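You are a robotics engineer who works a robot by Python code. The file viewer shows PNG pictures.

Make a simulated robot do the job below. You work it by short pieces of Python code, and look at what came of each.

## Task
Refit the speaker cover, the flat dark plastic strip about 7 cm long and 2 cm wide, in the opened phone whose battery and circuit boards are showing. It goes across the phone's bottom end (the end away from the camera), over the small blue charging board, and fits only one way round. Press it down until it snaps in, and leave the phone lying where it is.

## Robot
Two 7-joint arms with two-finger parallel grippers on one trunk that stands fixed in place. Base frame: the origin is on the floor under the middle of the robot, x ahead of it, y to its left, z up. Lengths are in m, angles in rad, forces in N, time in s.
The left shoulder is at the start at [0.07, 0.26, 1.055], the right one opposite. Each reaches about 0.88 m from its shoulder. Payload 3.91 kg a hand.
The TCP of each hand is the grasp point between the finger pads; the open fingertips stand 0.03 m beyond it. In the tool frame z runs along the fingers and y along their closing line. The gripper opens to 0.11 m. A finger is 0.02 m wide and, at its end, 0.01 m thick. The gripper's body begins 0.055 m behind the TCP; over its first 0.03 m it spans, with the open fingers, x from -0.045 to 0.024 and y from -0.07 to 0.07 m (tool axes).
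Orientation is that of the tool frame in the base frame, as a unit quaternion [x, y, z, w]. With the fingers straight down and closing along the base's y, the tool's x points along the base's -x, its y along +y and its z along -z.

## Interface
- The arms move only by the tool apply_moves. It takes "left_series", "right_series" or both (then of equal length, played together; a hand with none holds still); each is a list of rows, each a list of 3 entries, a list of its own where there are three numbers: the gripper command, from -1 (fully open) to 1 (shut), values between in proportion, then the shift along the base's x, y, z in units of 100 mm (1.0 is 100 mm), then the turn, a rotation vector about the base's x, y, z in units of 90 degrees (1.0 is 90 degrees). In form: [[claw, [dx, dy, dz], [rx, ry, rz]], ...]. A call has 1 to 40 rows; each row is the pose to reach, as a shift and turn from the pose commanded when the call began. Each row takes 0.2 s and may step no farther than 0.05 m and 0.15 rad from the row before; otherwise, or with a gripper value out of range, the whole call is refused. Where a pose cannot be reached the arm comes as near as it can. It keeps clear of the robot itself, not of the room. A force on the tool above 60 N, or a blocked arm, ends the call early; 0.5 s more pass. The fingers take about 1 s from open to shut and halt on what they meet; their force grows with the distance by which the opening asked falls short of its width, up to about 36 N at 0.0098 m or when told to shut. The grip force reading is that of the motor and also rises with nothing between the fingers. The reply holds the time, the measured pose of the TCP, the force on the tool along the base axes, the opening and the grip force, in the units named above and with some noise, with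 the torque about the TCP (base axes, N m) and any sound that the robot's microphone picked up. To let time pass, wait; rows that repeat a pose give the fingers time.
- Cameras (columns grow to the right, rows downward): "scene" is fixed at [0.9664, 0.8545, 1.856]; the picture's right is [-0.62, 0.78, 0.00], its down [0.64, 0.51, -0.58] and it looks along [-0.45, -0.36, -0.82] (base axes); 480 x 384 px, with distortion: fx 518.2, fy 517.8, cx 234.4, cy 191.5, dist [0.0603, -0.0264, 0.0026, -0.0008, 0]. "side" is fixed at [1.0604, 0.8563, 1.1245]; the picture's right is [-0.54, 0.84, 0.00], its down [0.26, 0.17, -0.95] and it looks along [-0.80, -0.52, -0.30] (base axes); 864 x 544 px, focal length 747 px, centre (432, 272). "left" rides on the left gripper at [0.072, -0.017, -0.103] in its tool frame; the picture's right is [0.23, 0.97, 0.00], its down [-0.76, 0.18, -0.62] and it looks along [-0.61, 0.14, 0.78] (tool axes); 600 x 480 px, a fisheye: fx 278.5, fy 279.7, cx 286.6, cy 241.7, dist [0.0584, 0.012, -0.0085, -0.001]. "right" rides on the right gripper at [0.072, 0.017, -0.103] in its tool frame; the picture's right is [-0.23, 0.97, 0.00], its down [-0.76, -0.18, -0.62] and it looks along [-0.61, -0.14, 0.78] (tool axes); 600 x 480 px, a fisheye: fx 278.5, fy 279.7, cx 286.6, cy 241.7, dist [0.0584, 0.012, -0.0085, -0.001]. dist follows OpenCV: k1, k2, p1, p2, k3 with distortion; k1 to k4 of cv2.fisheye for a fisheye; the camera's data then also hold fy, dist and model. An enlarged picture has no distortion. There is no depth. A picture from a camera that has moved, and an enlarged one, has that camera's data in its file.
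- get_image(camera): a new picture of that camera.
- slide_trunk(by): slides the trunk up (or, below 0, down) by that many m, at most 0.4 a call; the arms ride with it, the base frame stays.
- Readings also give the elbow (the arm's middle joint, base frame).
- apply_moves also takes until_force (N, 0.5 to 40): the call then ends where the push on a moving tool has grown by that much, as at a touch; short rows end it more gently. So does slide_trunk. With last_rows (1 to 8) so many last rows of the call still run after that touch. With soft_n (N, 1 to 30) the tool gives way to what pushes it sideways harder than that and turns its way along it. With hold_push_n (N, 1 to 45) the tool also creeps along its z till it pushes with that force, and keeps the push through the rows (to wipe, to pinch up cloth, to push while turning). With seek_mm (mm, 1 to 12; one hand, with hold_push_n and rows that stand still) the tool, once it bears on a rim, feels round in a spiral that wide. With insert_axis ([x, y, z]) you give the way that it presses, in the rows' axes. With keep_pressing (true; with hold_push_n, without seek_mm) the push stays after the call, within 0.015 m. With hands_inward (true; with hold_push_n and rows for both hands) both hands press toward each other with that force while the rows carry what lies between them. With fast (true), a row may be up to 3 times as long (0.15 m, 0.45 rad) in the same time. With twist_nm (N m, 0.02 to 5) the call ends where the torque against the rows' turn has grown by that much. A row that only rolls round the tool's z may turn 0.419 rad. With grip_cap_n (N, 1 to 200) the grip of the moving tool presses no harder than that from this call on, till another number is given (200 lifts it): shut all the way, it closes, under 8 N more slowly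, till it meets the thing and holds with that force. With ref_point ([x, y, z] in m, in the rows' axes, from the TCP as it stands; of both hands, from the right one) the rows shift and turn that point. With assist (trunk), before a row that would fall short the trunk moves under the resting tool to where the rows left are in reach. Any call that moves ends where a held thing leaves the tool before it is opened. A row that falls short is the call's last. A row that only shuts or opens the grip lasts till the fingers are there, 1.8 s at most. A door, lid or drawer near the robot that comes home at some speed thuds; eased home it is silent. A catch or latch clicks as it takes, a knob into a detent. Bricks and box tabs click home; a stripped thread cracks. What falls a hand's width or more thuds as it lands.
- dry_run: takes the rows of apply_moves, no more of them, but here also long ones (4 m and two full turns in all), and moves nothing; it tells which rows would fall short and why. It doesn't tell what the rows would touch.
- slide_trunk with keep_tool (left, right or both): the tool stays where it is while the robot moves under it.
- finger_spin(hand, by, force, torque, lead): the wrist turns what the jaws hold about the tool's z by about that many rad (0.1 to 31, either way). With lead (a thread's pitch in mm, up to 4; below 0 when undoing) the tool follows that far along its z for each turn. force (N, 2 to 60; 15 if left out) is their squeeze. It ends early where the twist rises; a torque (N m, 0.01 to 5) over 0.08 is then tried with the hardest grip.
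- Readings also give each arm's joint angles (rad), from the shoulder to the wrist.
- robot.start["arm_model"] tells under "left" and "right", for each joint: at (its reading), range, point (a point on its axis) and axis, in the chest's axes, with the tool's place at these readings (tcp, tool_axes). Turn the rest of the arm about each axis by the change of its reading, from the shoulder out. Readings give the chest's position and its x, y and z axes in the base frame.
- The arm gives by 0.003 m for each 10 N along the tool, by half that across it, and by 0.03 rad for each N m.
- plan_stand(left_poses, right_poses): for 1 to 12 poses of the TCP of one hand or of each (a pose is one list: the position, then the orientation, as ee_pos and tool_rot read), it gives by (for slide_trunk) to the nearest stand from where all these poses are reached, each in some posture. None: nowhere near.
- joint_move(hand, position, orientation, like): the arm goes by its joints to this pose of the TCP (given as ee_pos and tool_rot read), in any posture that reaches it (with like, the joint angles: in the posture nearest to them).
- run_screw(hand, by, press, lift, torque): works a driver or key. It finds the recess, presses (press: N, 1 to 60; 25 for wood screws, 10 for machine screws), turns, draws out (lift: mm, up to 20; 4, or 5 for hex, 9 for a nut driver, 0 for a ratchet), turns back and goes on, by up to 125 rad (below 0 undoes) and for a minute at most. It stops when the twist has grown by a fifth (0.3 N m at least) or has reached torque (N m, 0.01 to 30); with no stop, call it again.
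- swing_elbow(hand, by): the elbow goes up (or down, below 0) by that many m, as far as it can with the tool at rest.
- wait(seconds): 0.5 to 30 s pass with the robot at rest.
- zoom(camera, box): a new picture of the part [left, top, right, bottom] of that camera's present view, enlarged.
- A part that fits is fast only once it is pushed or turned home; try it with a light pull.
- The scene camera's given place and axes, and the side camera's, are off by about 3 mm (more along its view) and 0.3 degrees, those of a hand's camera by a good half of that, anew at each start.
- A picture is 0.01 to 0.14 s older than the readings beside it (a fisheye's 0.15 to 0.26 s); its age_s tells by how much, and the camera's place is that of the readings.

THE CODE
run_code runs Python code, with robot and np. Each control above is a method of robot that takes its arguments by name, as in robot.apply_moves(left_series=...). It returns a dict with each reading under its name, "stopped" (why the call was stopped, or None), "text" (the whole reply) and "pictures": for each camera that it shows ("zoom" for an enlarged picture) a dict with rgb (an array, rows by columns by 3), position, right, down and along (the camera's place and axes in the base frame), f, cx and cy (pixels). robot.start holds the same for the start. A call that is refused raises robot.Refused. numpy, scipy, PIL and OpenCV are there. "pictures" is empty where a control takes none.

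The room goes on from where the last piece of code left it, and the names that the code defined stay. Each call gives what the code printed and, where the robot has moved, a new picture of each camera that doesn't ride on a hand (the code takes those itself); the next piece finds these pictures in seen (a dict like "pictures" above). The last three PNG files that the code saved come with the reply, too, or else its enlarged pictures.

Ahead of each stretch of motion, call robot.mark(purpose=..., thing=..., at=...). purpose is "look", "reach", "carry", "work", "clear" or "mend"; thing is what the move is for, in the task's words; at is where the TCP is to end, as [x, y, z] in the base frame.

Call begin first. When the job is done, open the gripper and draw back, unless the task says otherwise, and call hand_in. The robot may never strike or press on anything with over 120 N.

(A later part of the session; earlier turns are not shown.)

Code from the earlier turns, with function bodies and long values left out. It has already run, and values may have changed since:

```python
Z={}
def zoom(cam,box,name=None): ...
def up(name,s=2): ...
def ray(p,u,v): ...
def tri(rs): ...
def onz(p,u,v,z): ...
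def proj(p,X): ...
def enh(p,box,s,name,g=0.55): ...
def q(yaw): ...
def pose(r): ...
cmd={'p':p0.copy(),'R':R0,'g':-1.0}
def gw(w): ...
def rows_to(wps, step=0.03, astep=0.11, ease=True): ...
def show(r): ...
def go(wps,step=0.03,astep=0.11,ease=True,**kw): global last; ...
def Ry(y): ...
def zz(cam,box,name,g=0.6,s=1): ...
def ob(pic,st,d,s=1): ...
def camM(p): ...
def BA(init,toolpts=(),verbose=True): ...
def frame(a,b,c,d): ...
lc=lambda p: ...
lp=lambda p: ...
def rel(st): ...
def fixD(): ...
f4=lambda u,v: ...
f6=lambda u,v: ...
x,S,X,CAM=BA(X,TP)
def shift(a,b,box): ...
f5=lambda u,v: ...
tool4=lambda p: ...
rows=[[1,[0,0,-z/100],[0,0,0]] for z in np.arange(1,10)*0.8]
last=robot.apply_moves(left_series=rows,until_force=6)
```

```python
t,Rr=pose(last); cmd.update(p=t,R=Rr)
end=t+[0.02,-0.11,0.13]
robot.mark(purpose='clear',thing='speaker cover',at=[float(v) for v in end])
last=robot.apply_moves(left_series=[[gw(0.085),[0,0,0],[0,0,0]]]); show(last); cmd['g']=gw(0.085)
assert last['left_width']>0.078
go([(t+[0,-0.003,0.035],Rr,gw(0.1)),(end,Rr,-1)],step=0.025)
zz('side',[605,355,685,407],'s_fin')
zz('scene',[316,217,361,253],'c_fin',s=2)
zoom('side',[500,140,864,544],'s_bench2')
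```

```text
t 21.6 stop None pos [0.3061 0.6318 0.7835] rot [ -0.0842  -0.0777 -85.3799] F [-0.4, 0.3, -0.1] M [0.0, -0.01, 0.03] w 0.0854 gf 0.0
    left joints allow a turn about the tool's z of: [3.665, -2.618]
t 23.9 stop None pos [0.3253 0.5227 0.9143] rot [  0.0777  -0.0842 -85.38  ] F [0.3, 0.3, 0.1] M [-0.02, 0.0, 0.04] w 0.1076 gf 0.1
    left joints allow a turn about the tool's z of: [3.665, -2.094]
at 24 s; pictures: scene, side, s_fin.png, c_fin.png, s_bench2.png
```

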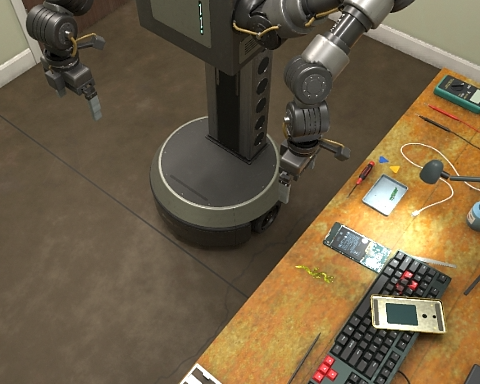

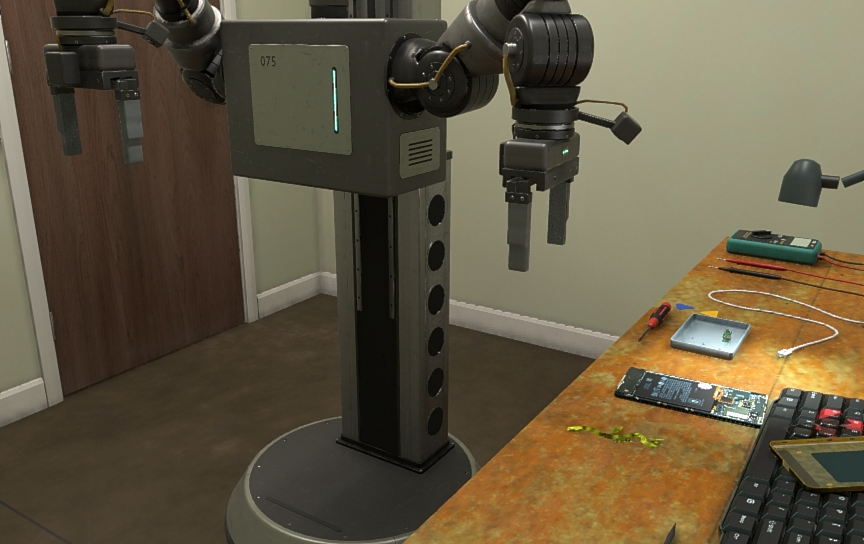

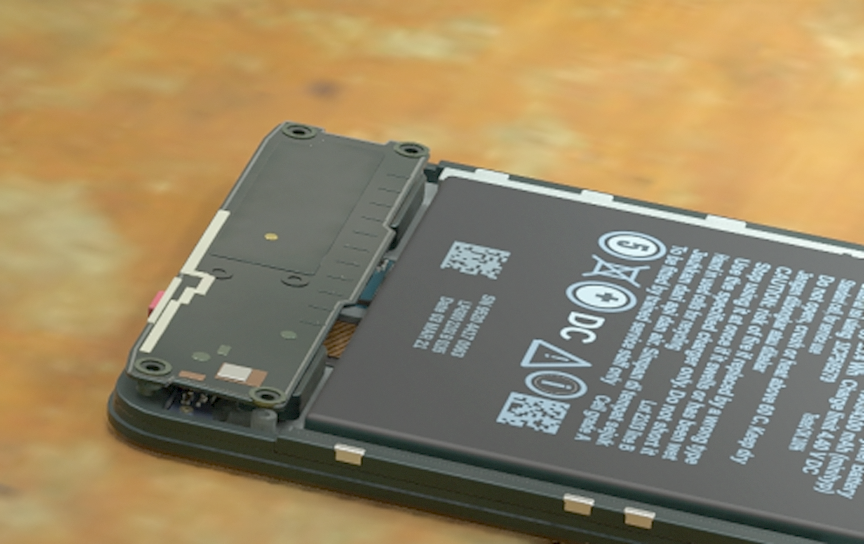

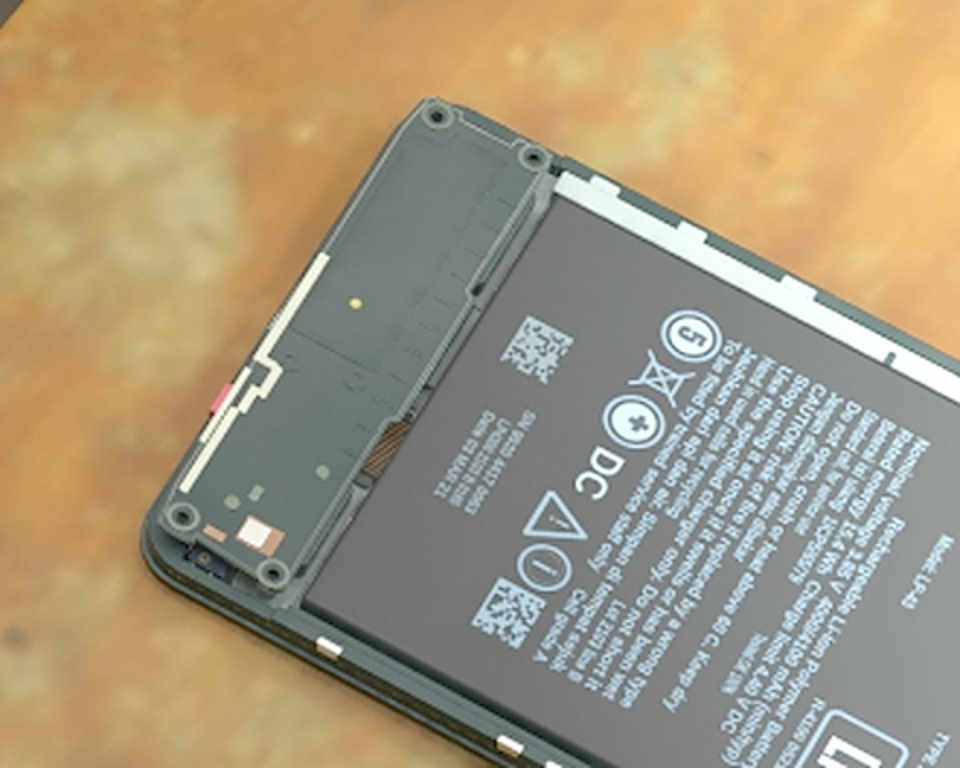

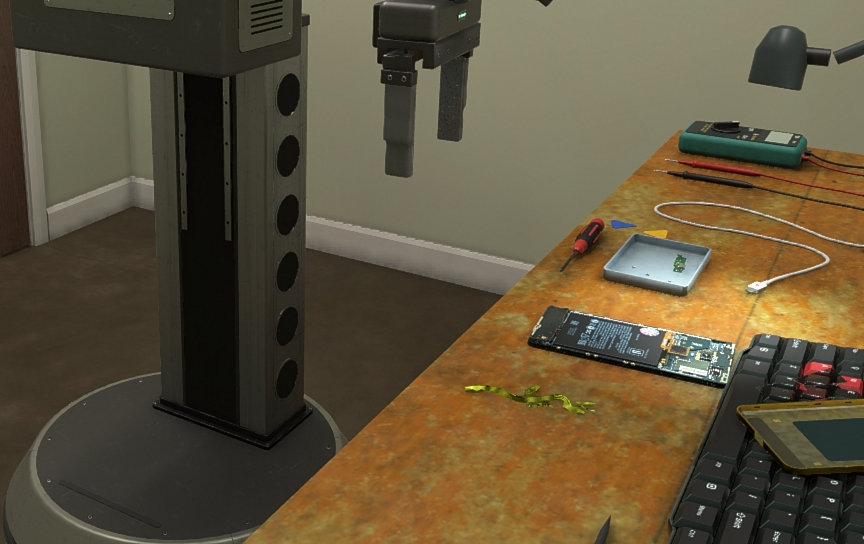

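```python
F={}
for k,(s,c) in {'A':((410,149),(534,156)),'B':((298,131),(437,116)),'C':((151,366),(180,516)),'D':((267,395),(274,573)),'Q2':((456,241),(526,316)),'Q1':((509,252),(573,341)),'K':((350,450),(329,645))}.items():
    F[k],e=tri([ray(CAM('s_fin',0),*s),ray(CAM('c_fin',0),c[0]/2,c[1]/2)]); print(k,F[k]*1000,np.array(e)*1000)
for k in ['Q1','Q2','K']: print('phone shift',k,(F[k]-X[k])*1000)
for k,pk in zip('ABCD',['P2','P1','P3','P4']): print(k,(F[k]-X[pk])*1000)
```

```text
A [274.8    637.53   758.5403] [0.0844 0.0844]
B [277.2632 625.8498 758.6639] [0.0642 0.0642]
C [341.0194 631.8225 758.7447] [0.0613 0.0613]
D [340.5895 644.0253 758.6394] [0.0805 0.0805]
Q2 [293.4192 648.3712 757.9642] [0.1058 0.1058]
Q1 [292.9624 654.1478 757.9872] [0.1218 0.1218]
K [343.202  653.5876 756.282 ] [0.033 0.033]
phone shift Q1 [ 3.7376 -1.3694 -0.0308]
phone shift Q2 [ 3.7284 -1.3168  0.0689]
phone shift K [ 3.185  -0.7    -0.2861]
A [ 3.2319 -2.022   1.9061]
B [ 3.7457 -1.7529  2.0106]
C [ 3.7428 -0.7212  2.1026]
D [ 3.2974 -0.5157  2.0217]
at 24 s; pictures: none, as the robot has not moved
```

Request:
hand_in()

```text
Handed in.
```

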